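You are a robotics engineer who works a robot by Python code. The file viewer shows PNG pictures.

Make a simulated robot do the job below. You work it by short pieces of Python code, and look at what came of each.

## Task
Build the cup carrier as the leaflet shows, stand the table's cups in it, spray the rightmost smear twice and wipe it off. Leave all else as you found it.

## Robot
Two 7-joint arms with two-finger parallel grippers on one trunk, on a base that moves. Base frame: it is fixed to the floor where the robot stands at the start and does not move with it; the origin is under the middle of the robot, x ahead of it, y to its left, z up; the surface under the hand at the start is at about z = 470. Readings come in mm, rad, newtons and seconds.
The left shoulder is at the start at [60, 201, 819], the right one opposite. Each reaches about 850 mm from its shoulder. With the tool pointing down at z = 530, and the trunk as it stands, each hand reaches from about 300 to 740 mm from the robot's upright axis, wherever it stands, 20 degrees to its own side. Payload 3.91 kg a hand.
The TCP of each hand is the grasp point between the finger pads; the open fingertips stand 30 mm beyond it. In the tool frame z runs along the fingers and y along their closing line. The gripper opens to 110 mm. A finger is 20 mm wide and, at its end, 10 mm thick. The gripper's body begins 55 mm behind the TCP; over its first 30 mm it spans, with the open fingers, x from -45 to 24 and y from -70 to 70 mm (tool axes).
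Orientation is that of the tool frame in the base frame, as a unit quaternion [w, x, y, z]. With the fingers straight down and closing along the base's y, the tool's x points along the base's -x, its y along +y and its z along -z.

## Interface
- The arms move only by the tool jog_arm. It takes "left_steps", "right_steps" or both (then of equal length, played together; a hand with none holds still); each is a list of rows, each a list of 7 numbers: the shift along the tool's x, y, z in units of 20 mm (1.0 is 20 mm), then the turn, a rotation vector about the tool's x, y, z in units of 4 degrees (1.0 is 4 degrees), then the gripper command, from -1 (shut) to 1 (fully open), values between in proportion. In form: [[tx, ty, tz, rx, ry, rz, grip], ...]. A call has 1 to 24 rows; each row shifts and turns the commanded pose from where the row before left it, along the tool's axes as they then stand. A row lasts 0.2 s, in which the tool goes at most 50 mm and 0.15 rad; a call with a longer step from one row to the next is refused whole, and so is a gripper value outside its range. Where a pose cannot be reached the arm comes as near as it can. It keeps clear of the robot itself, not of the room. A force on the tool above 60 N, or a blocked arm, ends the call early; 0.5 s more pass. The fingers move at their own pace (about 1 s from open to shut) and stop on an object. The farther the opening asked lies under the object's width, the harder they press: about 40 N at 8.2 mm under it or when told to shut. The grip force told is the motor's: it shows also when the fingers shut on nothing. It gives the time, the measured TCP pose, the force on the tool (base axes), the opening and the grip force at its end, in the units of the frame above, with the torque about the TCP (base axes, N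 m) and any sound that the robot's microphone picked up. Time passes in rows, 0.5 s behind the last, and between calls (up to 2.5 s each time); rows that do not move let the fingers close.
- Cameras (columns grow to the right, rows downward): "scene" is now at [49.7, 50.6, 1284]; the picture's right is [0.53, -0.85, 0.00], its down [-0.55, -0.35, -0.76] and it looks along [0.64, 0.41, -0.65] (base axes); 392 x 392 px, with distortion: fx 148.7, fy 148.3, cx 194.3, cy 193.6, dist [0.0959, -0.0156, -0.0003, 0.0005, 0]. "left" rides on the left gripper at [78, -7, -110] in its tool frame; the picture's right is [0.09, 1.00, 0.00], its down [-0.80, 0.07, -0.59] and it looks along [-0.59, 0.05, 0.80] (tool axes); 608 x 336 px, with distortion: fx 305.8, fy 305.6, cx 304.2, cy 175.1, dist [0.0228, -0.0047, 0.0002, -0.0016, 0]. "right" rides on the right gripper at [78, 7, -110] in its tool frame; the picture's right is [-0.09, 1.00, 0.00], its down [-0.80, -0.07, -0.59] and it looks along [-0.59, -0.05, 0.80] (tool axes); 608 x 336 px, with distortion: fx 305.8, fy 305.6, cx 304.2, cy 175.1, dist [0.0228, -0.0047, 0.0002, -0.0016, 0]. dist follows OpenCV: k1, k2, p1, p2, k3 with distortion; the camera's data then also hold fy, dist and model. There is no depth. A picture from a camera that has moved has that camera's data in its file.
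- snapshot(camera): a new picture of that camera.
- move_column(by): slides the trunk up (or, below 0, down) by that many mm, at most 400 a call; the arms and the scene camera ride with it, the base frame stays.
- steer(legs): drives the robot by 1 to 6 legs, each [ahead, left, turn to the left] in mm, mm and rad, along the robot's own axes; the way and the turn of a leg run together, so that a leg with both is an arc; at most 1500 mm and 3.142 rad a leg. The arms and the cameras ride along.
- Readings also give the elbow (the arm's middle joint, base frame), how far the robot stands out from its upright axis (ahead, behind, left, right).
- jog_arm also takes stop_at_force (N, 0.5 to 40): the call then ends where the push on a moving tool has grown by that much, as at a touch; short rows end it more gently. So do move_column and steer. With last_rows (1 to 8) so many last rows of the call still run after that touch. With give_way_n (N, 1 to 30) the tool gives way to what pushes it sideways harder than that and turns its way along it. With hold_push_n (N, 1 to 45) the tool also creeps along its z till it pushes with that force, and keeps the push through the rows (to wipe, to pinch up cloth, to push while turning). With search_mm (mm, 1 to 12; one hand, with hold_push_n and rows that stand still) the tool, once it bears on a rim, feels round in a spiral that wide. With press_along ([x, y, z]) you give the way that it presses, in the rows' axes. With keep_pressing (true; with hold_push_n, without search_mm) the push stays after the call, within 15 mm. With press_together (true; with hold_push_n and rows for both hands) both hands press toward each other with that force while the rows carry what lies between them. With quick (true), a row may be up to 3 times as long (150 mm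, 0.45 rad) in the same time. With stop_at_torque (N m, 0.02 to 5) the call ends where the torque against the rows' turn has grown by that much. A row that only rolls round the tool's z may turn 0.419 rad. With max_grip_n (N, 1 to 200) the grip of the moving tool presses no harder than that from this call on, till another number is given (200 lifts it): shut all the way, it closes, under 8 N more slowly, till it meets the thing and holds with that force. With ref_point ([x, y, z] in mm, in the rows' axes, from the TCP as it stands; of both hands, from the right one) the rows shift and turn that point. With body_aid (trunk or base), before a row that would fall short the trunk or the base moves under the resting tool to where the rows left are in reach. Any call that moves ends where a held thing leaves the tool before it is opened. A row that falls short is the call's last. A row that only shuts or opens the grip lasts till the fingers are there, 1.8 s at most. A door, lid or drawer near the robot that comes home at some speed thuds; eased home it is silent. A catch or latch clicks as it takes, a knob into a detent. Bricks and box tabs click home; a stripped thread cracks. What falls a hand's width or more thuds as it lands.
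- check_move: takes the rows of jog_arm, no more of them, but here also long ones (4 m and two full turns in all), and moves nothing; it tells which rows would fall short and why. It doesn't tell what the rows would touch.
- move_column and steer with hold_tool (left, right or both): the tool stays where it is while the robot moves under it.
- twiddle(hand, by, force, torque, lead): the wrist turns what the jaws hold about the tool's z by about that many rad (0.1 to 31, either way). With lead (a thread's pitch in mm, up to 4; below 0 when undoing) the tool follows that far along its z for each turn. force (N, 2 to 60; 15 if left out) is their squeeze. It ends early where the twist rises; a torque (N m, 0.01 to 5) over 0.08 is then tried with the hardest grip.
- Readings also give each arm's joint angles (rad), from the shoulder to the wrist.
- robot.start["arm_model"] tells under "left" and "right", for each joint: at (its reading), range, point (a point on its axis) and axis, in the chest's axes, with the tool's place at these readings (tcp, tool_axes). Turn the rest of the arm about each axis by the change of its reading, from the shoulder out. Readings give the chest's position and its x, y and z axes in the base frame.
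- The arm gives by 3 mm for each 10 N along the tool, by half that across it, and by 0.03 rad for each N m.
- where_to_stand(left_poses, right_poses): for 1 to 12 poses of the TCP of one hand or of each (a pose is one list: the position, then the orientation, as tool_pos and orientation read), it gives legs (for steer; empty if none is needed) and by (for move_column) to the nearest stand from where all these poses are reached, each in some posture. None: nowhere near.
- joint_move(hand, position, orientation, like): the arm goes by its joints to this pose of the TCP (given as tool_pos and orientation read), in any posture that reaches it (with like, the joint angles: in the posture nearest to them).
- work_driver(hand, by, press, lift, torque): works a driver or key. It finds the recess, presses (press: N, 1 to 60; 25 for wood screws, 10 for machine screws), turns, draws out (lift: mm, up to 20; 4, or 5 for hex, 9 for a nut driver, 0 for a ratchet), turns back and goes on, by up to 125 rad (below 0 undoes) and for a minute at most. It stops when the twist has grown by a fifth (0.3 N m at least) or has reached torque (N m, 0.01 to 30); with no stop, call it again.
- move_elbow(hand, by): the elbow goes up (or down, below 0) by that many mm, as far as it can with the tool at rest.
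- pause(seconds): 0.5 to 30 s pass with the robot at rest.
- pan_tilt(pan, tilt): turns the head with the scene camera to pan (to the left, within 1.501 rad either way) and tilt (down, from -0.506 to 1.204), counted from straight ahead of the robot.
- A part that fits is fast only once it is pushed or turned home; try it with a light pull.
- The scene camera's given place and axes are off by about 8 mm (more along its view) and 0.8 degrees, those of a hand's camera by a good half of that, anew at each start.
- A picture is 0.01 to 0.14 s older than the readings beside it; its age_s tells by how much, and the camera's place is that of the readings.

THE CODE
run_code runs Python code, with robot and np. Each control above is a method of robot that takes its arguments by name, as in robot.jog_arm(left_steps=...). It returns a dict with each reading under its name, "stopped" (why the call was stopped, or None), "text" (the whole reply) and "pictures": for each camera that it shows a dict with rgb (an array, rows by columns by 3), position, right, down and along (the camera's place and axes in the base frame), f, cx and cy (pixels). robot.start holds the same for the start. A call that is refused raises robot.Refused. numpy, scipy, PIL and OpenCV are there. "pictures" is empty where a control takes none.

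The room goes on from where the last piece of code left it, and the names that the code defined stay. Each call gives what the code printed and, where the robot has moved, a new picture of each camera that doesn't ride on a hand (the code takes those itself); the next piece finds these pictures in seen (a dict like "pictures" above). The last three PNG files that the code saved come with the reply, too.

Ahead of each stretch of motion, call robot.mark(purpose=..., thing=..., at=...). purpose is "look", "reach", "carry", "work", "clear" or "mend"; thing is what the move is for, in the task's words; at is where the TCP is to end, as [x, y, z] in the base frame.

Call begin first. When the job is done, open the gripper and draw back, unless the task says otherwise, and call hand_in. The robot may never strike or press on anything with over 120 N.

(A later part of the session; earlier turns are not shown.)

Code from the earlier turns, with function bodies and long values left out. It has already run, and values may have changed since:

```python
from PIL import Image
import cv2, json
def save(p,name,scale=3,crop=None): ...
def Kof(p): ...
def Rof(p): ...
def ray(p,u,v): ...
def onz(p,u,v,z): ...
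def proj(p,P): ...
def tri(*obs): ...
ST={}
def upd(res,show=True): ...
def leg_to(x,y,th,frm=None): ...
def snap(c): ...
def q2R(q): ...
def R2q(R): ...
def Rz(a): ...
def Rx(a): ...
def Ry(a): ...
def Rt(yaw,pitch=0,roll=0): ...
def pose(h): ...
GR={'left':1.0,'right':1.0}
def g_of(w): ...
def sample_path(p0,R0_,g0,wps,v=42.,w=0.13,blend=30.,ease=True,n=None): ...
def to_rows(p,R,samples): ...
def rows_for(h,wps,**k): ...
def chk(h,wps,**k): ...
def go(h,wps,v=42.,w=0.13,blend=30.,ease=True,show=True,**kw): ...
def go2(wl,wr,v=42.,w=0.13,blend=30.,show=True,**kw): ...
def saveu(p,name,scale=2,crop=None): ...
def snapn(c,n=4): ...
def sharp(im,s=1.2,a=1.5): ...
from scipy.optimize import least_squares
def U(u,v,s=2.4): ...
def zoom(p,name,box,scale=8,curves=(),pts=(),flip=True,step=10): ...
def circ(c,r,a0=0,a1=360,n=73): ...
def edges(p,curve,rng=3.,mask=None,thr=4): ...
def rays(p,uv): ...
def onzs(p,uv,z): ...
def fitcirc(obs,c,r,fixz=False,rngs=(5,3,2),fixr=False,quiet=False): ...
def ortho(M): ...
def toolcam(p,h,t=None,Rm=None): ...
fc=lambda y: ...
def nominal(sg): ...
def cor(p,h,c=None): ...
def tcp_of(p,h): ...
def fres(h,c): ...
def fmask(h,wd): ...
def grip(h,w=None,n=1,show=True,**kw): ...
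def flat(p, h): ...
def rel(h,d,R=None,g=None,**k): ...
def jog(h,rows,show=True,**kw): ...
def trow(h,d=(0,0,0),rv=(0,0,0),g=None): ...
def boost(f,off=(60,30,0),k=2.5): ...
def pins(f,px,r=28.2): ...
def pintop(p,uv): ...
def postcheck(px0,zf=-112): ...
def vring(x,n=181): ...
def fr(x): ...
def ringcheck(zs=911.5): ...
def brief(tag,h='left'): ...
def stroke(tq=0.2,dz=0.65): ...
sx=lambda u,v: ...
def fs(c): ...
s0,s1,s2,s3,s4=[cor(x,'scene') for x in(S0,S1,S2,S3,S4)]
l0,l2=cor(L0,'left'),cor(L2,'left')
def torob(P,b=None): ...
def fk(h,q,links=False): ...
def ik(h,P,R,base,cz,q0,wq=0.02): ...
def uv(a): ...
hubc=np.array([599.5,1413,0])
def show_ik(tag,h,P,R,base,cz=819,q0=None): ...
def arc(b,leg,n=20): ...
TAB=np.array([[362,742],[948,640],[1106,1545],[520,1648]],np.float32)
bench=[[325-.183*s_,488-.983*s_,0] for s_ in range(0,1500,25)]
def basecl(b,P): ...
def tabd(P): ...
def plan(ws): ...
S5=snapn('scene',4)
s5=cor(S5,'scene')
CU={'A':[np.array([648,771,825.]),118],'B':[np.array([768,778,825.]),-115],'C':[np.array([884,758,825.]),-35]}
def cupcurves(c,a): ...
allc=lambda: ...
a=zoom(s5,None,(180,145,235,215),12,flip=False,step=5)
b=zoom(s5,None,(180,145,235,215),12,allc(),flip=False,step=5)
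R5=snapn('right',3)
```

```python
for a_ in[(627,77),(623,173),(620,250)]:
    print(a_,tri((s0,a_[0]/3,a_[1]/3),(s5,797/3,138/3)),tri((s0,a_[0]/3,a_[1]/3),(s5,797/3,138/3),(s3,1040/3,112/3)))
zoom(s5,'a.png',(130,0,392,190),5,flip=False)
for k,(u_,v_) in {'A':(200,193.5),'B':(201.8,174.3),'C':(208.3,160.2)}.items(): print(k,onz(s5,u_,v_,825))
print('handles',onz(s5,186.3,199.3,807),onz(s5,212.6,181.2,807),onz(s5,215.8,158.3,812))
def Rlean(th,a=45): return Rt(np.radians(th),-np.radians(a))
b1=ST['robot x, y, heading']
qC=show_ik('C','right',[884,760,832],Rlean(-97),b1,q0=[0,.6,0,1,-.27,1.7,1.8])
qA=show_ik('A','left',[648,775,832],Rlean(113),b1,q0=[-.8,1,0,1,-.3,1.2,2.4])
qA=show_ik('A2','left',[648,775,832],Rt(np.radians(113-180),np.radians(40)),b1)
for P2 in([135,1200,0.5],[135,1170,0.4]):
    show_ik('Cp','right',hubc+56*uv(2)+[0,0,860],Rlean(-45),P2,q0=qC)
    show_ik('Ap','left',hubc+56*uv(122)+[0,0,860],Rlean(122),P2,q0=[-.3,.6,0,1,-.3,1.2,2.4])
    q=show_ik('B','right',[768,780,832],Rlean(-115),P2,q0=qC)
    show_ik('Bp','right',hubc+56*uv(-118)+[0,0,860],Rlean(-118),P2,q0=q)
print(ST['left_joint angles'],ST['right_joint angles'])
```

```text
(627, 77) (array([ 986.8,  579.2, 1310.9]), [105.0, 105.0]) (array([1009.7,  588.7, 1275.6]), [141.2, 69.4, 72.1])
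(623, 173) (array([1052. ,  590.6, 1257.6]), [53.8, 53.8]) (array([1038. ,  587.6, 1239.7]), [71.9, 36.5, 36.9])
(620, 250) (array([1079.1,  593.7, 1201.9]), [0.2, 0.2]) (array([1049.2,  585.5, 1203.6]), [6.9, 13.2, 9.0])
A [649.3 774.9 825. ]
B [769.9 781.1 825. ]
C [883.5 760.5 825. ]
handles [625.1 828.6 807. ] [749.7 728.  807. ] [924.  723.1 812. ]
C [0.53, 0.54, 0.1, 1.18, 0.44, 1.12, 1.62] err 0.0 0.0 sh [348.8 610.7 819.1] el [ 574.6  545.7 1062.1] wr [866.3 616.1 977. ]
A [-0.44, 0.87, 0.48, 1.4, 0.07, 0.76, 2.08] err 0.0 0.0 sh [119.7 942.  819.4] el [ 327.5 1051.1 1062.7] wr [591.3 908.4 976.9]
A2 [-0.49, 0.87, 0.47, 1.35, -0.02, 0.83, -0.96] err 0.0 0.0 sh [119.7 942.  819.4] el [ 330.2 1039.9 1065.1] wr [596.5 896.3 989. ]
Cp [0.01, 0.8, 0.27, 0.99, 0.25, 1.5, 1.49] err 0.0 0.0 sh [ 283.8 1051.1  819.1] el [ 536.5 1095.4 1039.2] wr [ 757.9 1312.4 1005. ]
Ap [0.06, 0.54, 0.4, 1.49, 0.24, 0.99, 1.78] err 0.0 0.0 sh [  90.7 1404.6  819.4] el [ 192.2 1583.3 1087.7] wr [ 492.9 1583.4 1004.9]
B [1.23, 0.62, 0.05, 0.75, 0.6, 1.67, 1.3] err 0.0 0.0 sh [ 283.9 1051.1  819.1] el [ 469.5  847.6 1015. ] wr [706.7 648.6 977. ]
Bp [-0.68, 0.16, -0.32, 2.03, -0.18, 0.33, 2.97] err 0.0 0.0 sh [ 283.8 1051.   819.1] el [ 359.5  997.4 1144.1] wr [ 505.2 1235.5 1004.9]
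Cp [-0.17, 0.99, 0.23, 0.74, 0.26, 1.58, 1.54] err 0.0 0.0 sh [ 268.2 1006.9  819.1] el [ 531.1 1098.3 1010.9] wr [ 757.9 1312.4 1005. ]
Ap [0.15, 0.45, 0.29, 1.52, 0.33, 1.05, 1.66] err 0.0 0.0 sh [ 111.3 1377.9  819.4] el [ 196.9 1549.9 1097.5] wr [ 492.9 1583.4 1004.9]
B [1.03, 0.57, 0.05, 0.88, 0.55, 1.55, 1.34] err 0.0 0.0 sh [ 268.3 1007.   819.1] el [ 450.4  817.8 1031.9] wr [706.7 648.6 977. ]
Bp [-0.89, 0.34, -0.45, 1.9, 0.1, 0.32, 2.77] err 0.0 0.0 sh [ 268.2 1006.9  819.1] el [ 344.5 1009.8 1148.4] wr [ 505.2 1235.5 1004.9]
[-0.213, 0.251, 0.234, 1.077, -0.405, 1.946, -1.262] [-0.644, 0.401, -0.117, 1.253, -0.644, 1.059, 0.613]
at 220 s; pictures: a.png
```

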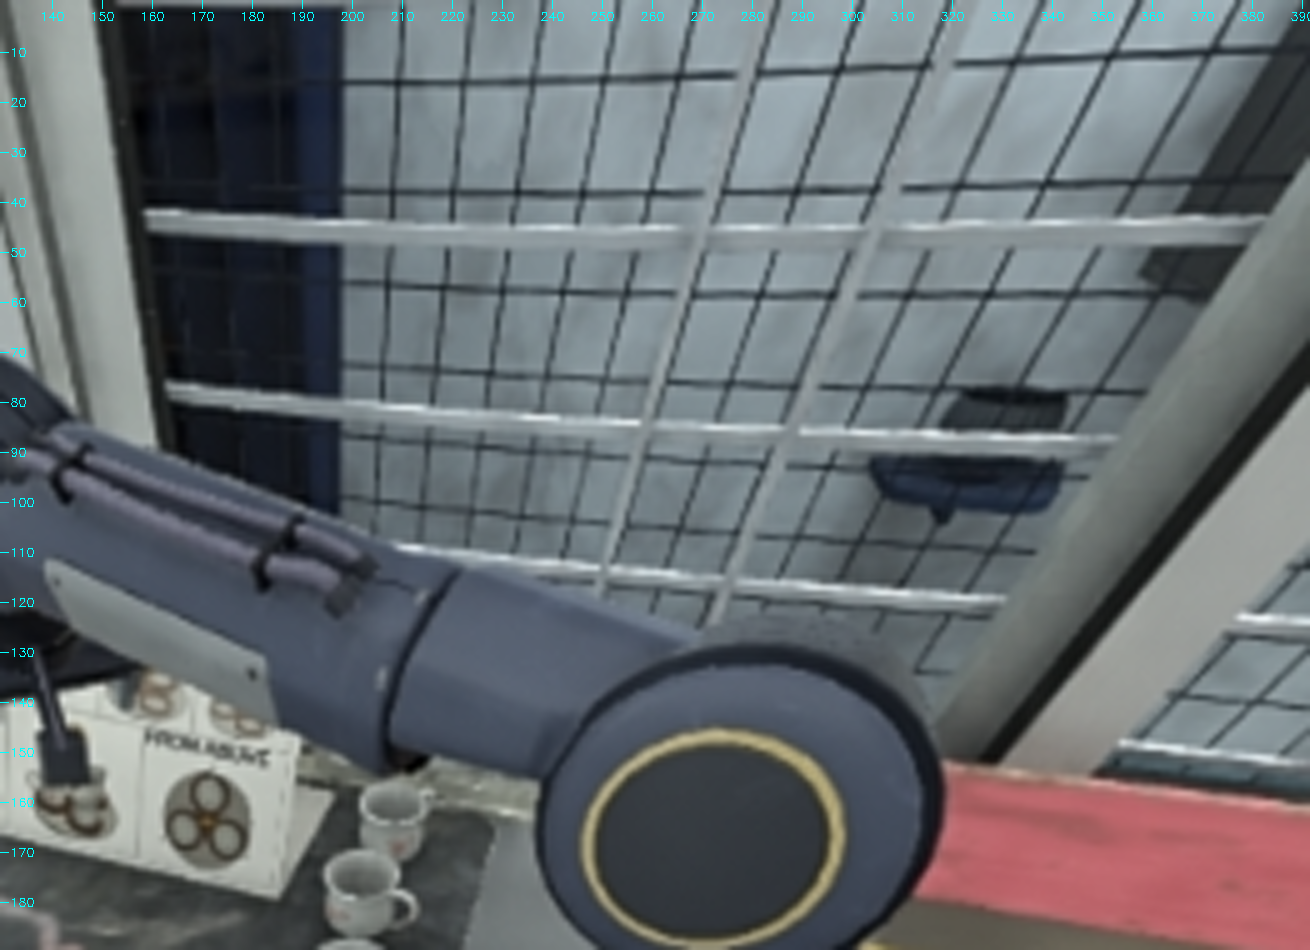

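```python
CU={'A':[np.array([649,774.5,825.]),114],'B':[np.array([769.5,780.5,825.]),-112],'C':[np.array([883.5,760,825.]),-43]}
RA=Rt(np.radians(114-180),np.radians(30));RC=Rlean(-97)
gA=CU['A'][0]-8*RA[:,2];gC=CU['C'][0]-8*RC[:,2]
wl=[(gA-65*RA[:,2],RA,g_of(94))];wr=[([715,790,965],Rt(np.radians(-32)),g_of(100)),(gC-55*RC[:,2]+[-4,0,20],RC,g_of(92))]
n=max(len(rows_for('left',wl)),len(rows_for('right',wr)));print(n)
print(robot.check_move(left_steps=rows_for('left',wl,n=min(n,24)),right_steps=rows_for('right',wr,n=min(n,24)))['text'])
```

```text
22
every row is in reach
at 220 s; pictures: scene
```

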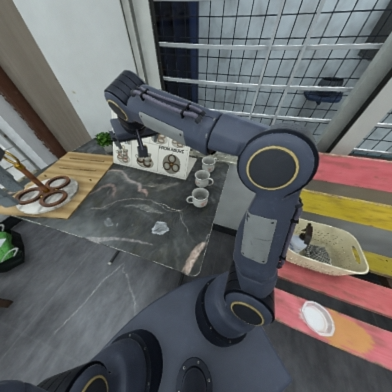

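```python
robot.mark(purpose="reach",thing="cups",at=list(map(float,gC)))
go2(wl,wr)
L30=snapn('left',3);R30=snapn('right',3);l30=cor(L30,'left');r30=cor(R30,'right')
zoom(l30,'l.png',(60,0,548,240),2.8,allc(),step=20);zoom(r30,'r.png',(60,0,548,240),2.8,allc(),step=20)
print(ST['left_joint angles'],ST['right_joint angles'],ST['left_elbow'],ST['right_elbow'])
```

```text
stopped: None
  left [636.1, 810.0, 889.4] [0.215, 0.526, 0.812, -0.136] F [-0.1, -0.3, -0.7] T [-0.02, 0.0, -0.05] w 94.0 0.0
  right [874.6, 718.1, 889.0] [-0.256, 0.691, 0.613, 0.285] F [-0.2, -0.1, 0.1] T [0.03, -0.01, 0.01] w 92.8 0.0
  base [185.2, 743.2, 0.605] chest [187.7, 746.3, 819.0] t 225.1
  > left joints allow a turn about the tool's z of: [2.618, -4.363]
  > right joints allow a turn about the tool's z of: [1.571, -4.712]
[-0.564, 0.782, 0.424, 1.21, -0.141, 1.133, -0.82] [0.253, 0.461, -0.449, 1.114, 0.714, 1.384, 1.51] [304.8, 1028.7, 1084.8] [547.5, 583.8, 1089.5]
at 225 s; pictures: scene, l.png, r.png
```

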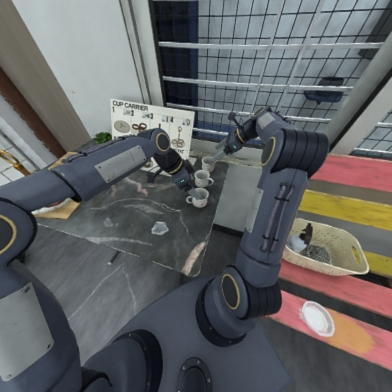

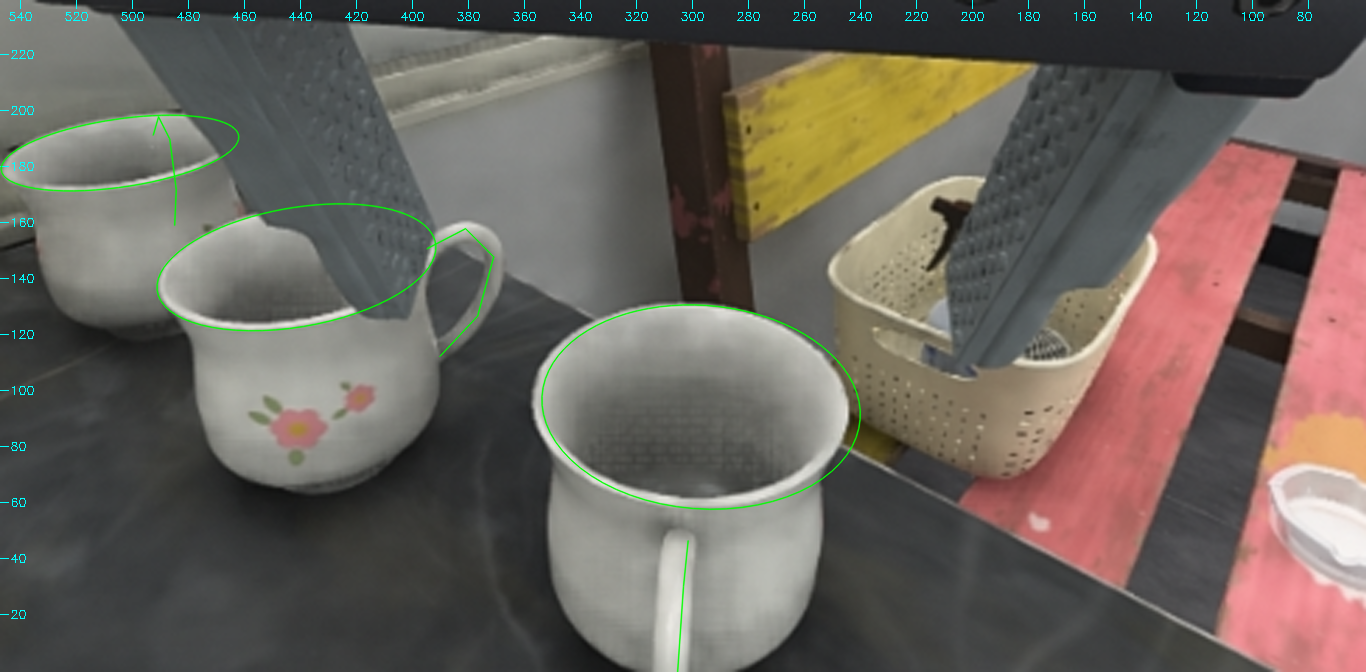

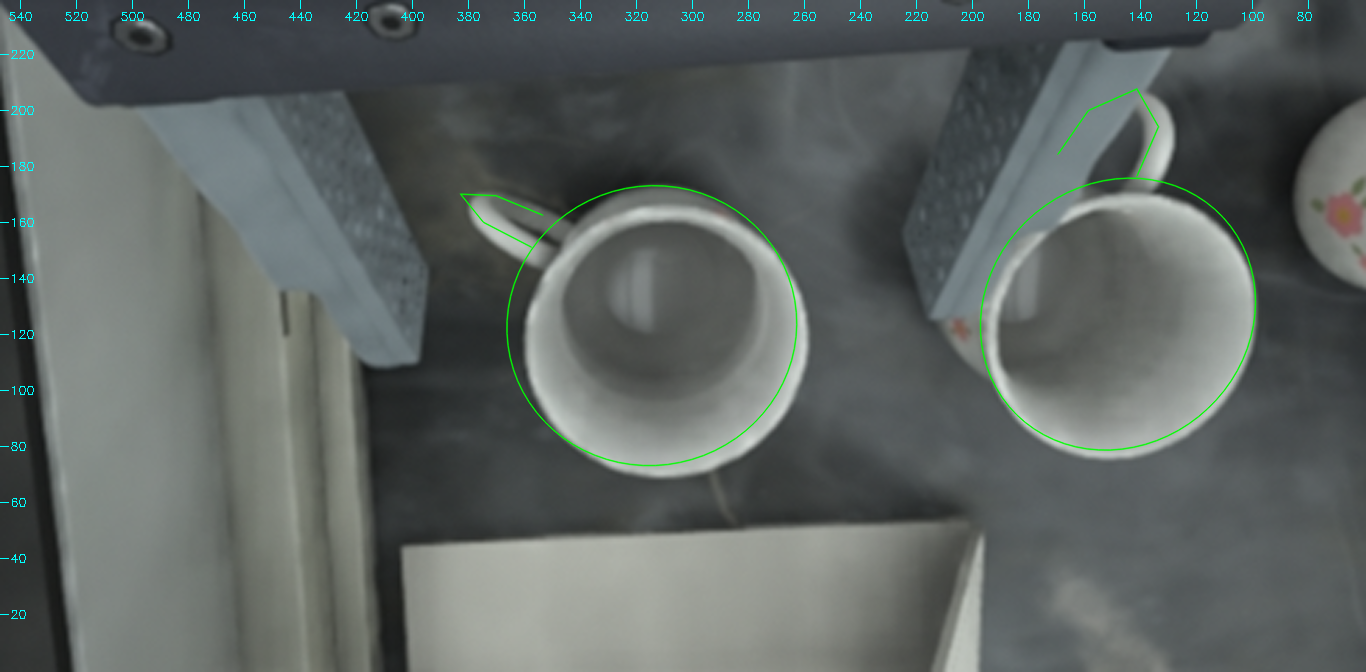

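```python
def fitpts(obs,x0,fixz=None,fixr=None):
    def un(x): return x[0],x[1],(x[2] if fixz is None else fixz),(x[3] if fixr is None else fixr)
    def f(x):
        a,b,z,r_=un(x);return np.r_[np.concatenate([np.linalg.norm(onzs(p_,q,z)[:,:2]-[a,b],axis=1)-r_ for p_,q in obs]),1e-4*(x-np.array(x0))]
    s=least_squares(f,np.array(x0,float));x=np.array(un(s.x));print(np.round(x,1).tolist(),'rms',round(float(np.sqrt(np.mean(s.fun**2))),2));return x
pA=[(357,95),(340,121),(305,131),(265,118),(244,92),(262,66),(295,58),(335,69)]
pC=[(360,117),(345,152),(310,166),(274,153),(258.5,118),(274,83),(310,69),(346,83)]
pB=[(195,118),(181,152),(145,170),(110,157),(98.5,127),(116,90),(152,76),(183,89)]
pBl=[(491,137),(470,157),(455,121.5),(480,125),(425,125),(392,152)];pCl=[(547,178),(520,194),(490,199),(520,171.5),(480,179)]
xB=fitpts([(r30,pB),(l30,pBl)],[770,780,825,35]);xC=fitpts([(r30,pC),(l30,pCl)],[884,760,825,35])
for z in(822,824,826):
    fitpts([(l30,pA)],[650,775,825,35],fixz=z);fitpts([(r30,pC)],[884,760,825,35],fixz=z)
print('handle C',onz(r30,376,165,812)-xC[:3],'B',onz(r30,132,199,807)-xB[:3],'A',onzs(l30,[(305,42),(307,15)],815))
print('wall edge',onzs(r30,[(413,20),(414,90)],775),onzs(r30,[(413,20),(414,90)],756))
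```

```text
[768.5, 782.7, 825.6, 34.1] rms 0.78
[880.3, 763.4, 827.0, 34.1] rms 0.82
[652.6, 772.4, 822.0, 35.2] rms 0.82
[880.7, 765.7, 822.0, 34.9] rms 0.14
[651.5, 774.7, 824.0, 34.6] rms 0.8
[880.7, 765.0, 824.0, 34.6] rms 0.13
[650.4, 777.0, 826.0, 34.0] rms 0.79
[880.7, 764.3, 826.0, 34.2] rms 0.13
handle C [ 39.9 -38.4 -15. ] B [-26.7 -47.4 -18.6] A [[635.7 808.3 815. ]
 [628.8 822.8 815. ]]
wall edge [[985.5 848.5 775. ]
 [971.9 786.5 775. ]] [[993.6 860.2 756. ]
 [979.  793.5 756. ]]
at 225 s; pictures: none, as the robot has not moved
```

```python
CU={'A':[np.array([651,776,825.]),115],'B':[np.array([768.5,782.7,825.]),-119],'C':[np.array([880.7,764.6,825.]),-44]}
RA=Rt(np.radians(115-180),np.radians(30))
gA=CU['A'][0]-[0,0,1.5]-6*RA[:,2];gC=CU['C'][0]-[0,0,1.5]-10*RC[:,2]
go2([(gA-25*RA[:,2],RA,g_of(90)),(gA,RA,g_of(86))],[(gC-20*RC[:,2]+[0,0,8],RC,g_of(88)),(gC,RC,g_of(84))],v=16,show=False)
print(ST['stopped'],ST['left_wrist_force'],ST['right_wrist_force'],pose('left')[0]-gA,pose('right')[0]-gC)
if not ST['stopped'] and np.linalg.norm(ST['right_wrist_force'])<4:
    upd(robot.jog_arm(left_steps=[[0,0,0,0,0,0,-1]]*2,right_steps=[[0,0,0,0,0,0,-1]]*2,max_grip_n=22));GR.update(left=-1.,right=-1.)
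L31=snapn('left',3);R31=snapn('right',3);l31=cor(L31,'left');r31=cor(R31,'right')
zoom(l31,'l.png',(60,0,548,240),2.8,allc(),step=20);zoom(r31,'r.png',(60,0,548,240),2.8,allc(),step=20)
```

```text
None [-0.4, -0.1, -0.1] [0.4, -0.1, 0.2] [-2.4 -0.1 -0.8] [-1.1 -1.  -2.4]
stopped: None
  left [649.0, 777.9, 827.4] [0.218, 0.518, 0.815, -0.141] F [0.9, 1.5, 2.8] T [0.0, -0.04, 0.03] w 68.2 19.0
  right [879.8, 756.0, 829.4] [-0.254, 0.693, 0.611, 0.286] F [-0.6, 0.0, -0.1] T [0.01, 0.02, -0.01] w 67.6 19.7
  base [185.2, 743.2, 0.605] chest [187.7, 746.4, 819.0] t 228.3
  > left joints allow a turn about the tool's z of: [2.618, -4.363]
  > right joints allow a turn about the tool's z of: [1.571, -4.712]
at 228 s; pictures: scene, l.png, r.png
```

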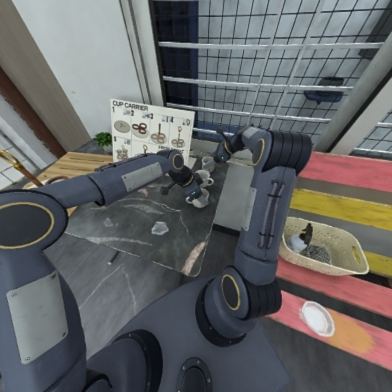

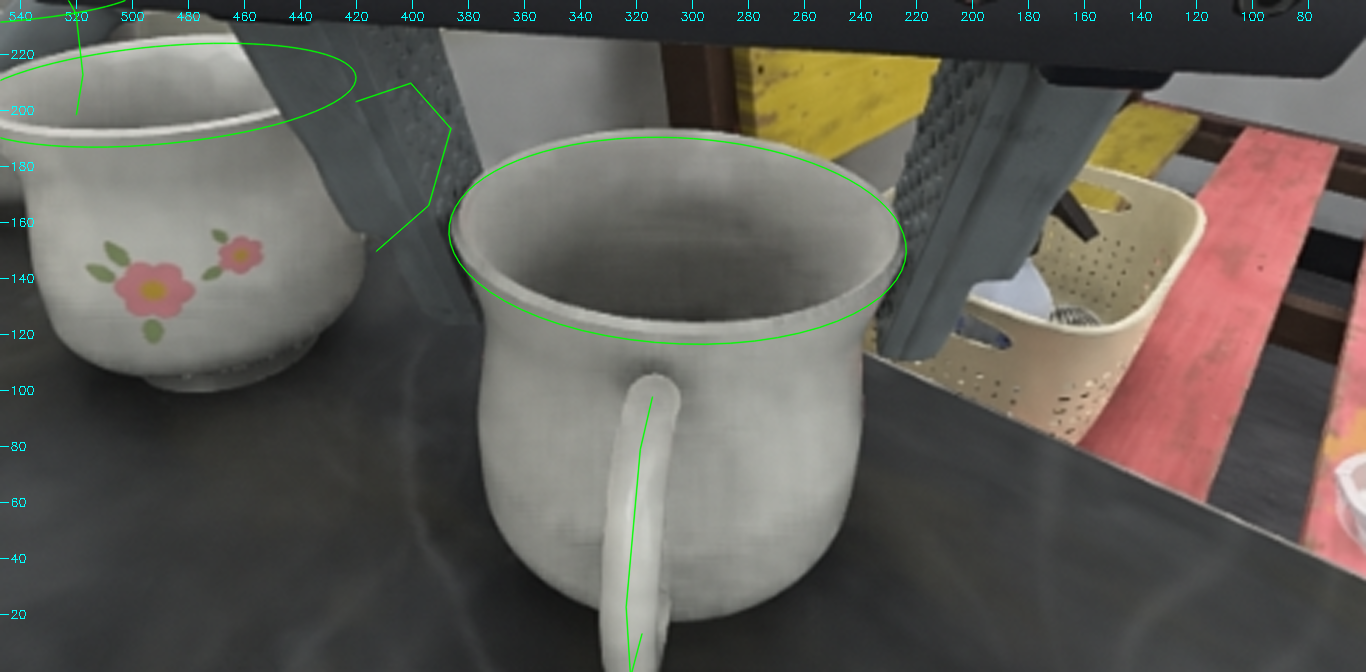

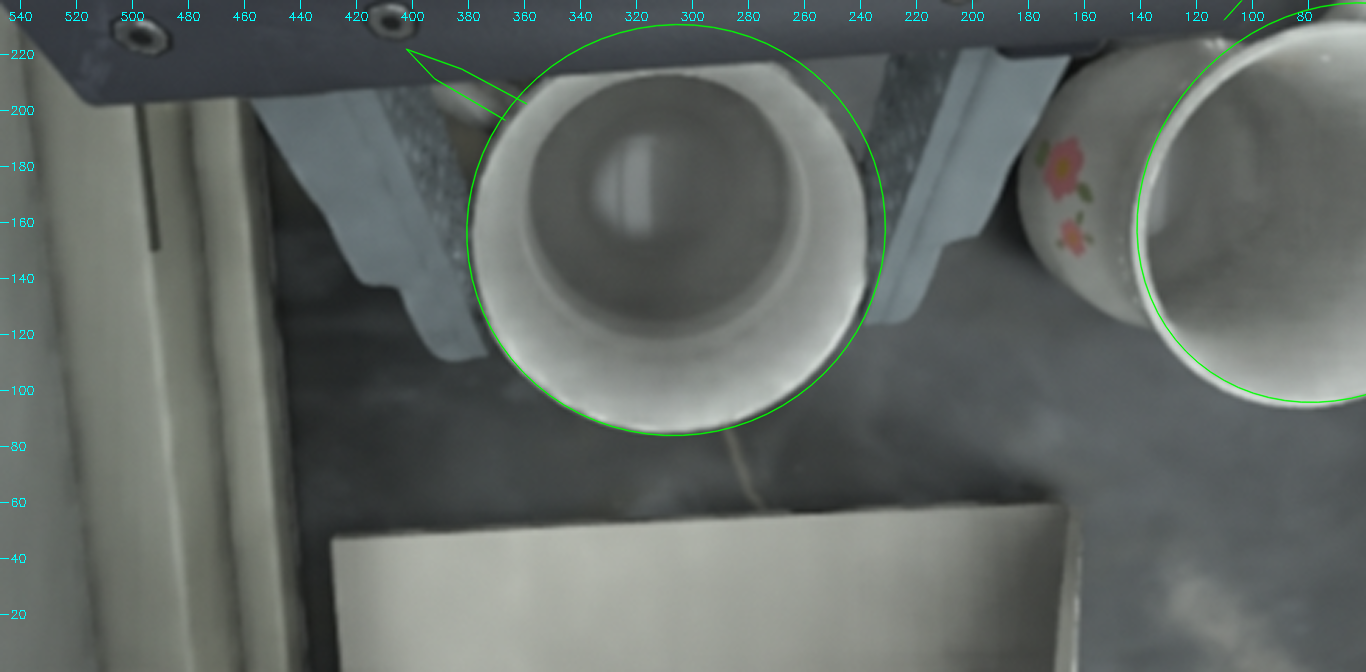

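```python
OFF={}
for h,k,P_ in(('left','A',L31),('right','C',R31)):
    t_,R_=tcp_of(P_,h);OFF[h]=R_.T@(CU[k][0]-t_);print(h,OFF[h])
RA2=Rt(np.radians(128-180),np.radians(30));RC2=Rlean(-40)
wl=[([646,785,915],RA),([470,1030,950],RA2)];wr=[([868,748,925],RC),([780,745,950],Rlean(-75)),([690,850,950],RC2)]
n=max(len(rows_for('left',wl,v=32,w=.1)),len(rows_for('right',wr,v=32,w=.1)));t_=robot.check_move(left_steps=rows_for('left',wl,n=n,v=32,w=.1),right_steps=rows_for('right',wr,n=n,v=32,w=.1))['text'];print(n,t_)
plan([[120,1185,0.5]])
if 'every row' in t_:
    robot.mark(purpose="carry",thing="cups",at=[660.,1410.,858.])
    go2(wl,wr,v=32,w=.1)
    L32=snapn('left',2);R32=snapn('right',2);saveu(L32,'l.png',2);saveu(R32,'r.png',2)
```

```text
left [-0.4  0.6  6.4]
right [ 1.7 -1.1  8.3]
14 every row is in reach
[176.45, 410.47, -0.1] feet -10 bench 46 shoulders-table 43 neck 177
stopped: None
  left [470.9, 1032.8, 949.2] [0.234, 0.423, 0.868, -0.112] F [-0.2, -0.5, -1.0] T [-0.01, 0.0, -0.02] w 68.2 18.7
  right [690.7, 852.3, 950.6] [-0.357, 0.319, 0.868, 0.13] F [-0.7, -0.4, -2.5] T [-0.01, 0.0, -0.01] w 67.6 20.4
  base [185.2, 743.2, 0.605] chest [187.3, 746.5, 819.2] t 232.3
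  > left joints allow a turn about the tool's z of: [1.92, -4.189]
  > right joints allow a turn about the tool's z of: [1.92, -4.538]
at 232 s; pictures: scene, l.png, r.png
```

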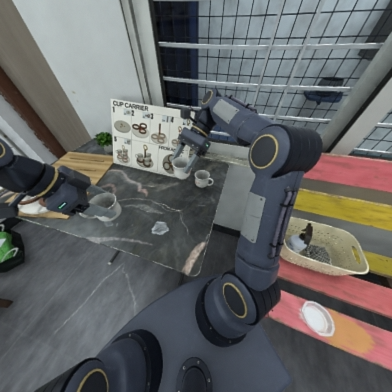

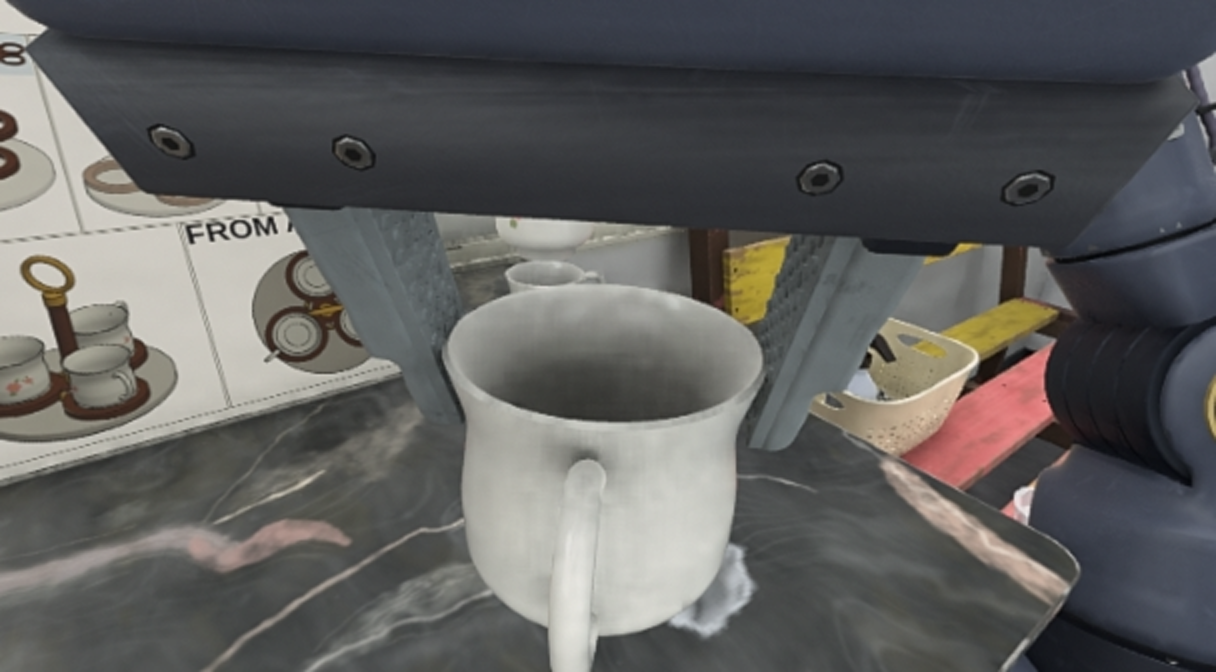

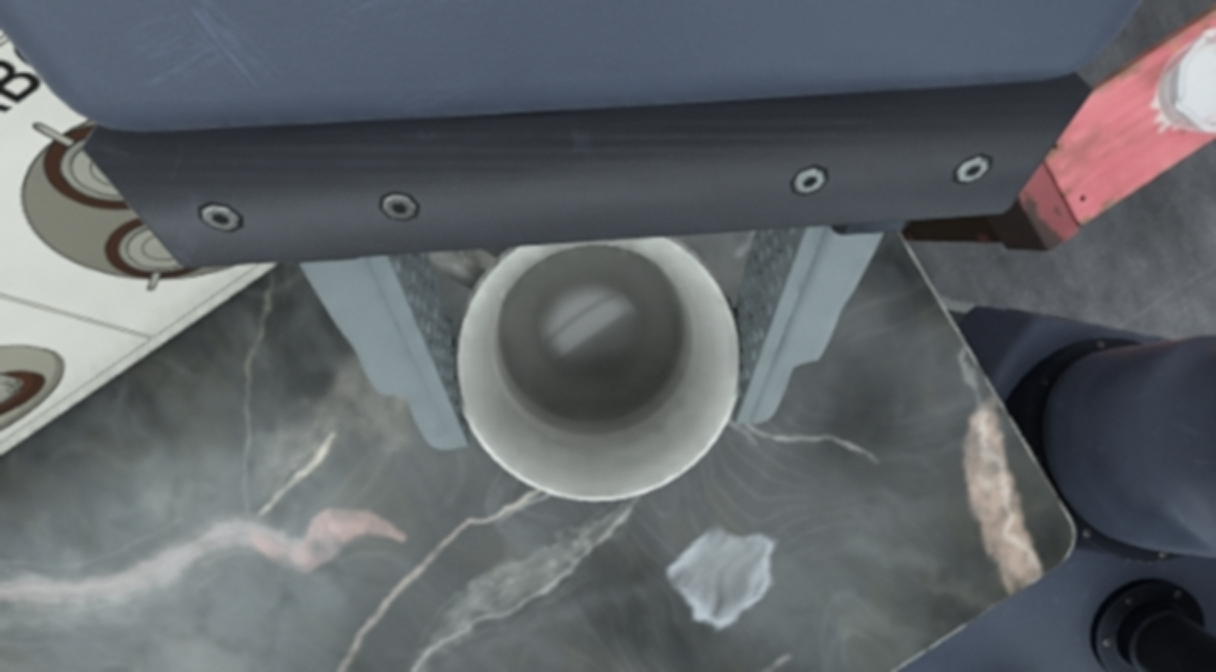

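```python
def ride(ws,pts):
    b=ST['robot x, y, heading'];loc=torob(pts)
    for w_ in ws: print(w_,[(Rz(w_[2])@q+[w_[0],w_[1],0]).round().tolist() for q in loc])
for ws in ([[85,870,0.5],[120,1170,0.45]],[[95,880,0.42],[125,1170,0.42]],[[80,900,0.5],[115,1180,0.5]]):
    plan(ws);ride(ws,[pose('left')[0],pose('right')[0]])
    P2=ws[-1]
    show_ik('Cp','right',hubc+56*uv(2)+[0,0,900],Rlean(-45),P2,q0=qC);q=show_ik('B','right',[768,780,900],Rt(np.radians(61),np.radians(30)),P2,q0=[1,.6,0,.8,.3,1.5,-1.8])
```

```text
[-18.75, 160.59, -0.1] feet 47 bench 46 shoulders-table 95 neck 177
[168.34, 250.81, -0.05] feet 54 bench 207 shoulders-table 126 neck 295
[85, 870, 0.5] [[399.0, 1128.0, 949.0], [599.0, 926.0, 951.0]]
[120, 1170, 0.45] [[447.0, 1412.0, 949.0], [636.0, 1200.0, 951.0]]
Cp [-0.16, 0.98, 0.2, 0.59, 0.28, 1.71, 1.58] err 0.0 0.0 sh [ 261.2 1013.8  819.1] el [ 520.5 1112.8 1012. ] wr [ 757.9 1312.4 1045. ]
B [0.94, 0.53, -0.0, 0.64, 0.32, 1.68, -1.55] err 0.0 0.0 sh [ 261.2 1013.8  819.1] el [ 452.5  850.5 1044.9] wr [ 718.2  690.4 1077.5]
[-11.55, 163.69, -0.18] feet 47 bench 46 shoulders-table 96 neck 177
[145.64, 252.56, 0.0] feet 47 bench 209 shoulders-table 127 neck 287
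[95, 880, 0.42] [[429.0, 1112.0, 949.0], [612.0, 894.0, 951.0]]
[125, 1170, 0.42] [[459.0, 1402.0, 949.0], [642.0, 1184.0, 951.0]]
Cp [-0.19, 1.0, 0.2, 0.57, 0.29, 1.71, 1.59] err 0.0 0.0 sh [ 261.5 1009.6  819.1] el [ 520.9 1112.8 1009.6] wr [ 757.9 1312.4 1045. ]
B [0.9, 0.53, 0.0, 0.67, 0.31, 1.66, -1.54] err 0.0 0.0 sh [ 261.5 1009.7  819.1] el [ 450.1  847.  1047.6] wr [ 718.2  690.4 1077.5]
[-7.26, 188.77, -0.1] feet 47 bench 46 shoulders-table 91 neck 177
[164.95, 228.94, 0.0] feet 60 bench 236 shoulders-table 133 neck 305
[80, 900, 0.5] [[394.0, 1158.0, 949.0], [594.0, 956.0, 951.0]]
[115, 1180, 0.5] [[429.0, 1438.0, 949.0], [629.0, 1236.0, 951.0]]
Cp [-0.08, 0.9, 0.22, 0.69, 0.27, 1.68, 1.56] err 0.0 0.0 sh [ 263.8 1031.1  819.1] el [ 520.8 1110.9 1023.7] wr [ 757.9 1312.4 1045. ]
B [1.03, 0.56, -0.01, 0.57, 0.35, 1.73, -1.57] err 0.0 0.0 sh [ 263.9 1031.1  819.1] el [ 461.   861.7 1035.2] wr [ 718.2  690.4 1077.5]
at 232 s; pictures: none, as the robot has not moved
```

```python
ws=[[82,900,0.5],[136,1187,0.5]]
upd(robot.steer(legs=plan(ws)))
L33=snapn('left',2);R33=snapn('right',2);l33=cor(L33,'left');r33=cor(R33,'right')
hubc=np.array([599.5,1413,790.]);hang=1.5
def carr(c=None,a=None):
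    c=hubc if c is None else c;a=hang if a is None else a
    return [circ(c+56*uv(a+k),r_) for k in(0,120,240) for r_ in(31.2,43)]+[circ(c-[0,0,10],99.5),np.array([c,c+[0,0,122]])]
zoom(l33,'l.png',(0,0,608,240),2.3,carr(),step=20);zoom(r33,'r.png',(0,0,608,240),2.3,carr(),step=20)
S6=snapn('scene',3);s6=cor(S6,'scene');zoom(s6,'a.png',(80,130,230,250),7,carr(),flip=False)
```

```text
[-5.56, 187.72, -0.1] feet 47 bench 46 shoulders-table 91 neck 177
[184.98, 225.98, 0.0] feet 54 bench 235 shoulders-table 127 neck 299
stopped: None
  left [455.2, 1433.3, 948.8] [0.228, 0.466, 0.845, -0.127] F [-0.2, -0.4, -1.0] T [0.01, -0.03, 0.04] w 68.2 19.0
  right [656.5, 1231.4, 950.5] [-0.35, 0.359, 0.852, 0.151] F [0.8, -0.5, -0.2] T [-0.03, -0.02, 0.02] w 67.6 19.1
  base [144.4, 1179.0, 0.502] chest [146.4, 1178.7, 817.7] t 235.7
at 236 s; pictures: scene, l.png, r.png, a.png
```

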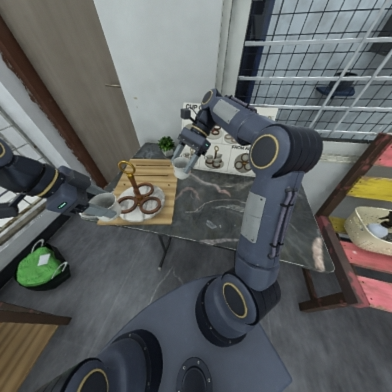

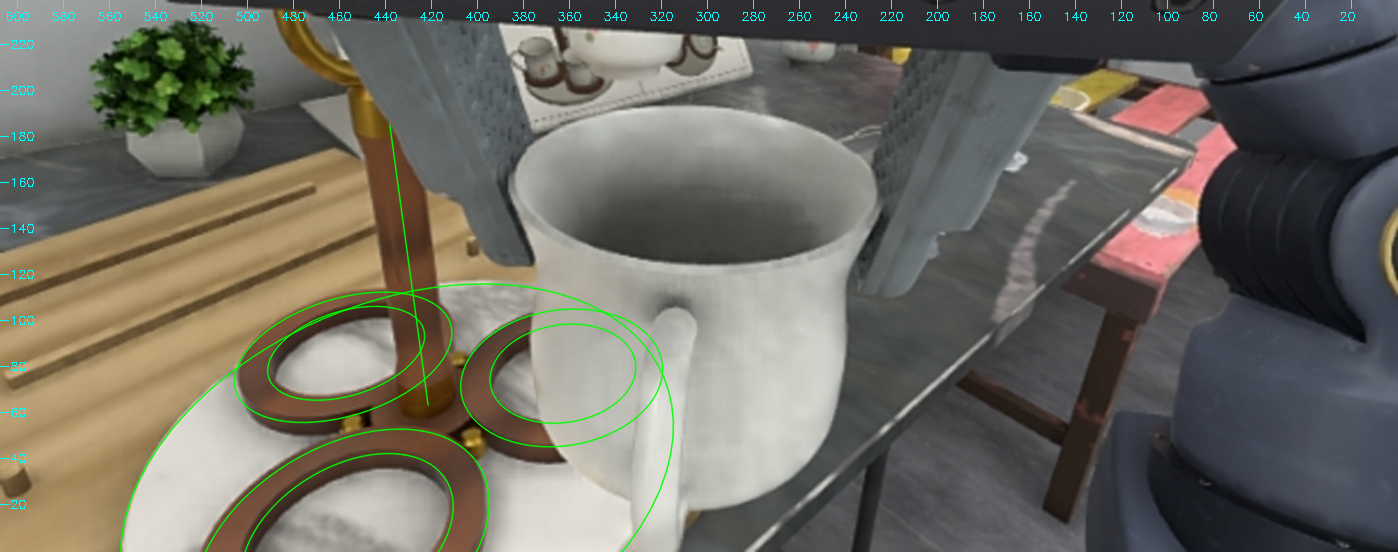

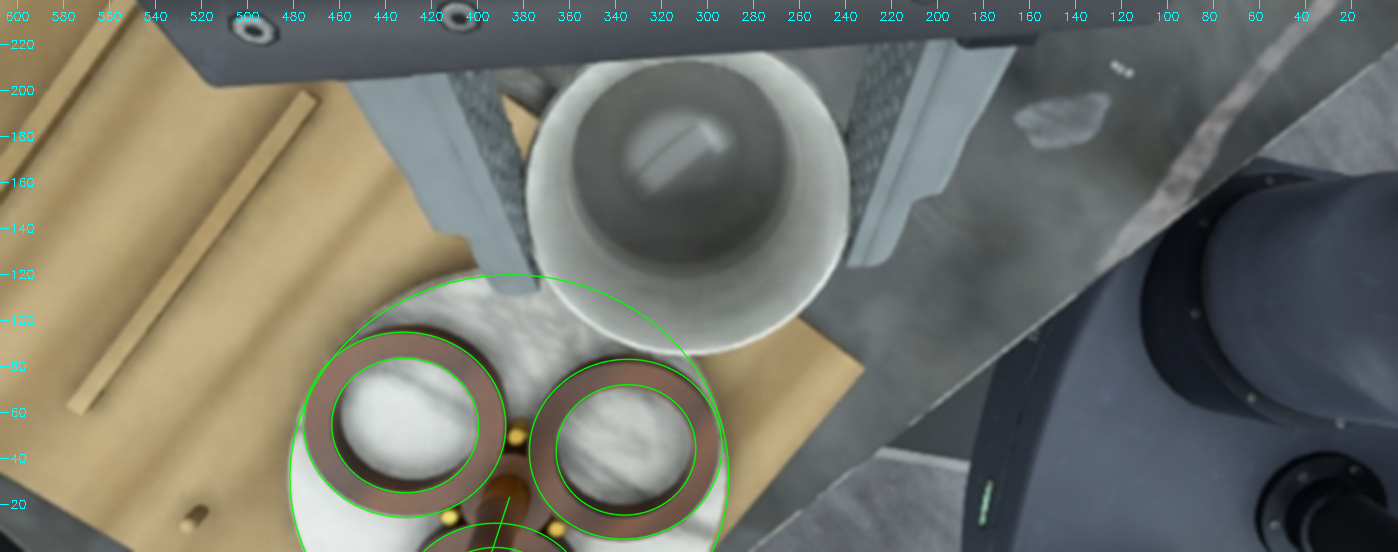

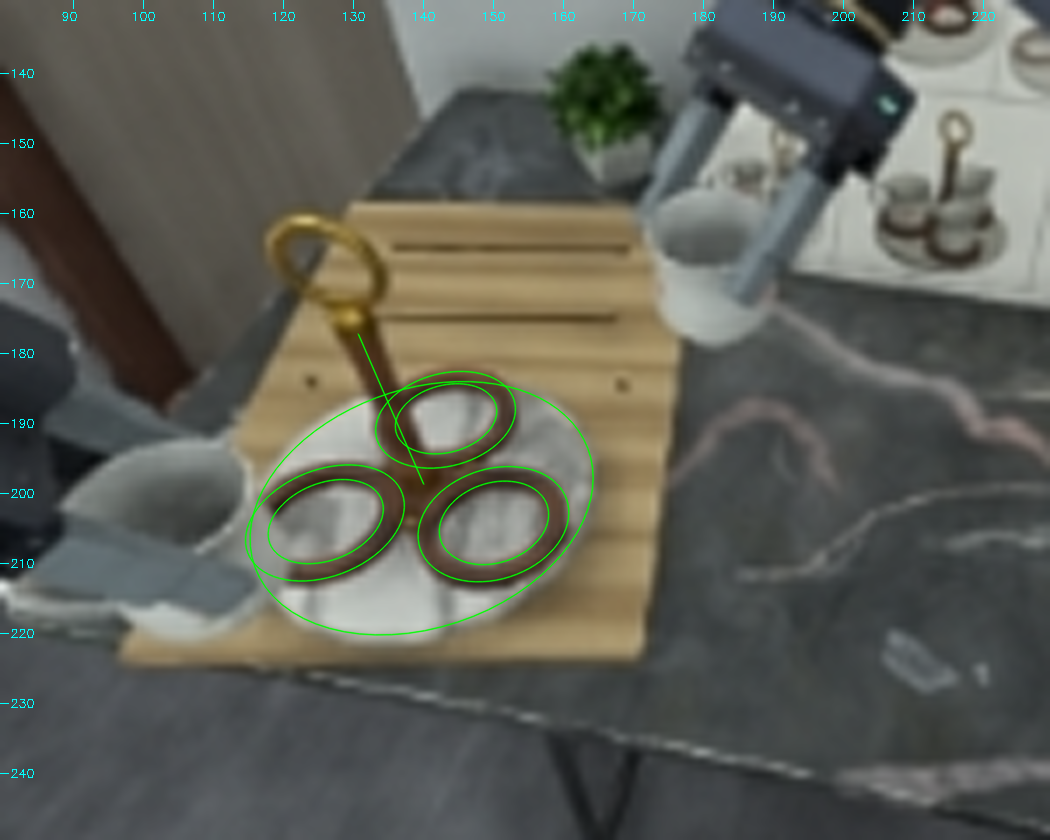

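```python
RA3=Rt(np.radians(121.5-180),np.radians(30));RC3=Rlean(-47)
def over(h,k,R,z): return hubc*[1,1,0]+56*uv(hang+k)+[0,0,z]-R@OFF[h]
pl=over('left',120,RA3,872);pr=over('right',0,RC3,872)
wl=[(pl+25*uv(140)+[0,0,25],RA3),(pl,RA3)];wr=[(pr+[22,-25,25],RC3),(pr,RC3)]
n=max(len(rows_for('left',wl,v=24,w=.1)),len(rows_for('right',wr,v=24,w=.1)));t_=robot.check_move(left_steps=rows_for('left',wl,n=n,v=24,w=.1),right_steps=rows_for('right',wr,n=n,v=24,w=.1))['text'];print(n,t_)
if 'every row' in t_:
    robot.mark(purpose="carry",thing="cups",at=list(map(float,pr-[0,0,23])))
    go2(wl,wr,v=24,w=.1)
    L34=snapn('left',2);R34=snapn('right',2);l34=cor(L34,'left');r34=cor(R34,'right')
    def held(P_,h):
        t_,R_=tcp_of(P_,h);c=t_+R_@OFF[h];print(h,'rim',c,'by reading',pose(h)[0]+pose(h)[1]@OFF[h]);return [circ(c,34.3),circ(c-[0,0,69],22)]
    print(hubc+56*uv(hang+120),hubc+56*uv(hang))
    zoom(l34,'l.png',(0,0,608,240),2.3,carr()+held(L34,'left'),step=20);zoom(r34,'r.png',(0,0,608,240),2.3,carr()+held(R34,'right'),step=20)
    S6=snapn('scene',3);s6=cor(S6,'scene');zoom(s6,'a.png',(80,130,230,250),7,flip=False)
```

```text
10 every row is in reach
stopped: None
  left [568.3, 1461.5, 877.9] [0.224, 0.473, 0.843, -0.125] F [0.0, -0.5, -1.4] T [-0.01, 0.0, 0.02] w 68.2 18.8
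  right [660.2, 1410.2, 874.9] [-0.351, 0.368, 0.847, 0.152] F [0.6, 0.0, -0.9] T [-0.05, 0.01, 0.01] w 67.6 19.4
  base [144.4, 1178.8, 0.502] chest [146.8, 1179.0, 817.8] t 238.1
  > left joints allow a turn about the tool's z of: [2.443, -4.538]
  > right joints allow a turn about the tool's z of: [1.745, -4.887]
[ 570.2 1460.7  790. ] [ 655.5 1414.5  790. ]
left rim [ 571.8 1461.4  873. ] by reading [ 570.7 1458.8  872.5]
right rim [ 655.7 1415.4  870.3] by reading [ 654.5 1414.6  870.2]
at 238 s; pictures: scene, l.png, r.png, a.png
```

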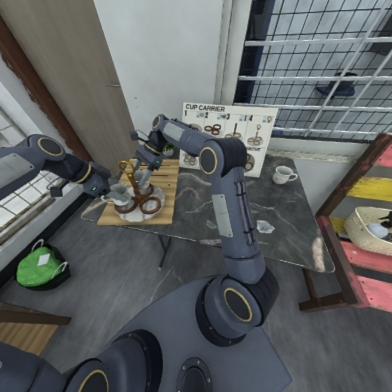

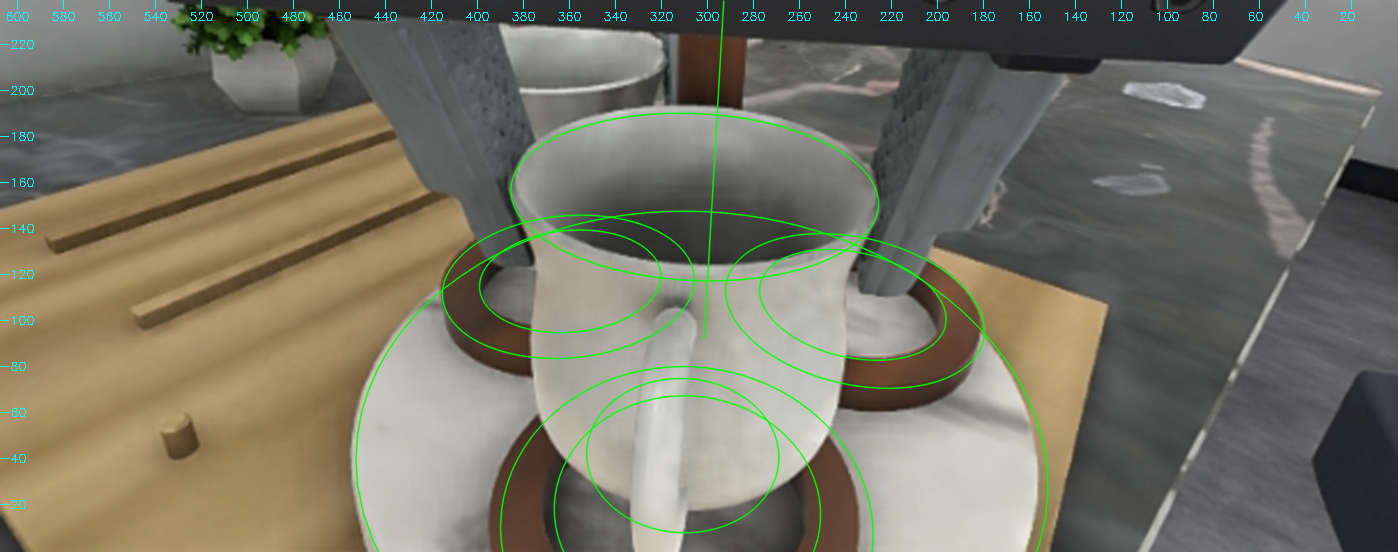

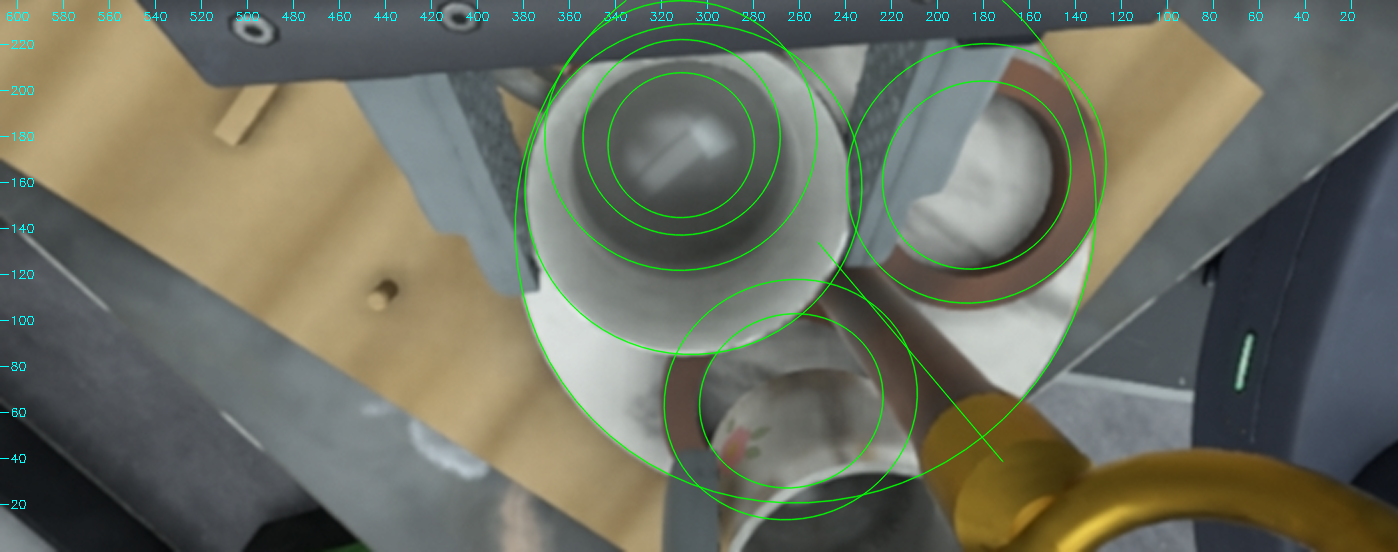

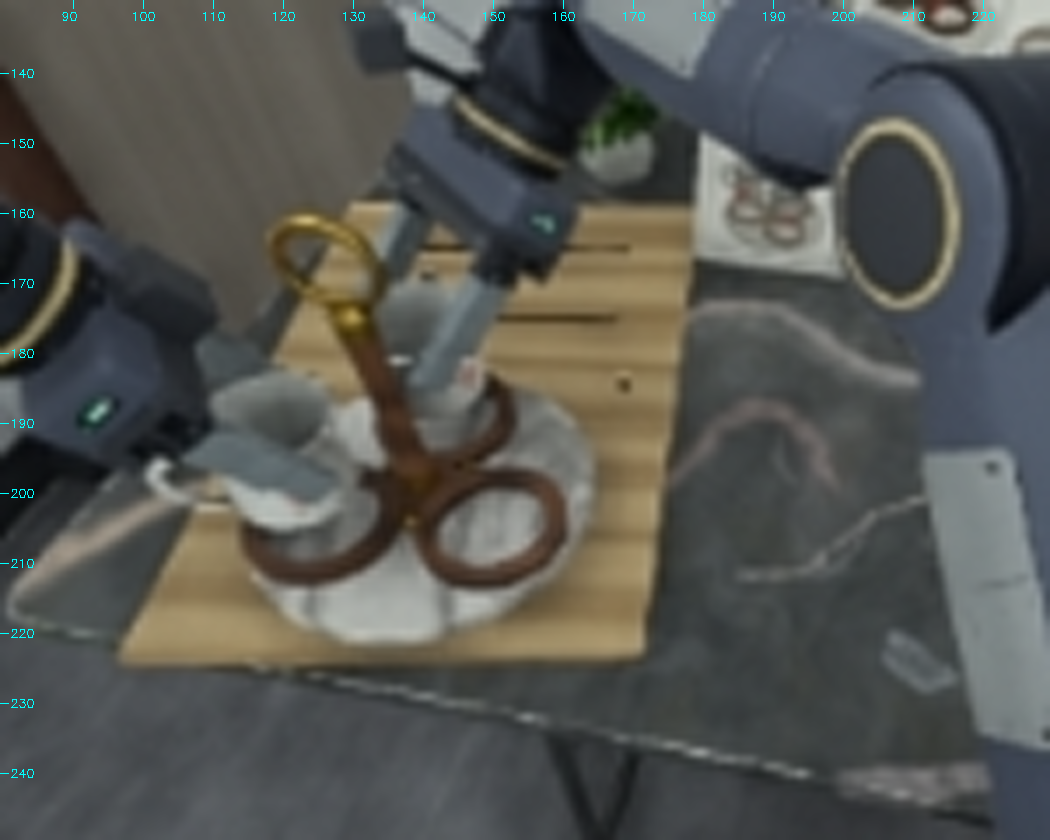

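```python
def fitcarr(obs,x0=None):
    x=np.array([hubc[0],hubc[1],hang]) if x0 is None else np.array(x0,float)
    def cc(x,k): return (np.array([x[0],x[1],780.]) if k is None else np.array([x[0],x[1],790.])+56*uv(x[2]+k))
    for rg in(6,3,2):
        E=[(p_,k,r_,edges(p_,circ(cc(x,k),r_,a0,a1,max(8,int((a1-a0)/3))),rg)) for p_,k,r_,a0,a1 in obs]
        f=lambda x:np.concatenate([np.linalg.norm(onzs(p_,e,cc(x,k)[2])-cc(x,k),axis=1)-r_ for p_,k,r_,e in E if len(e)])
        s=least_squares(f,x,loss='cauchy',f_scale=.6);x=s.x
    print(np.round(x,1).tolist(),[len(e[3]) for e in E],round(float(np.median(abs(s.fun))),2));return x
xl=fitcarr([(l34,120,43,-10,40),(l34,120,43,200,250),(l34,0,43,-10,20),(l34,240,43,205,260),(l34,None,99.5,20,70),(l34,None,99.5,170,225)],[599.5,1413,-1])
xr=fitcarr([(r33,0,43,60,150),(r33,0,31.2,-130,-20),(r33,240,43,60,190),(r33,240,31.2,-120,20),(r33,None,99.5,15,70)],[599.5,1413,-1])
xr2=fitcarr([(r34,120,43,20,70),(r34,240,43,120,230),(r34,None,99.5,20,95)],[599.5,1413,-1])
rimA=fitpts([(l34,[(385,160),(365,183),(310,194),(255,182),(226,153),(250,128),(300,121),(355,130)])],[571,1461,873,34.3],fixr=34.3)
zoom(l34,'l.png',(0,0,608,240),2.3,carr(np.r_[xl[:2],790],xl[2]),step=20);zoom(r34,'r.png',(0,0,608,240),2.3,carr(np.r_[xr2[:2],790],xr2[2]),step=20)
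```

```text
[602.0, 1412.2, 0.3] [11, 13, 4, 15, 16, 15] 0.21
[600.0, 1413.9, 0.6] [30, 36, 41, 46, 13] 0.35
[599.2, 1413.9, 0.3] [15, 36, 17] 0.39
[571.8, 1461.8, 874.7, 34.3] rms 0.61
at 238 s; pictures: l.png, r.png
```

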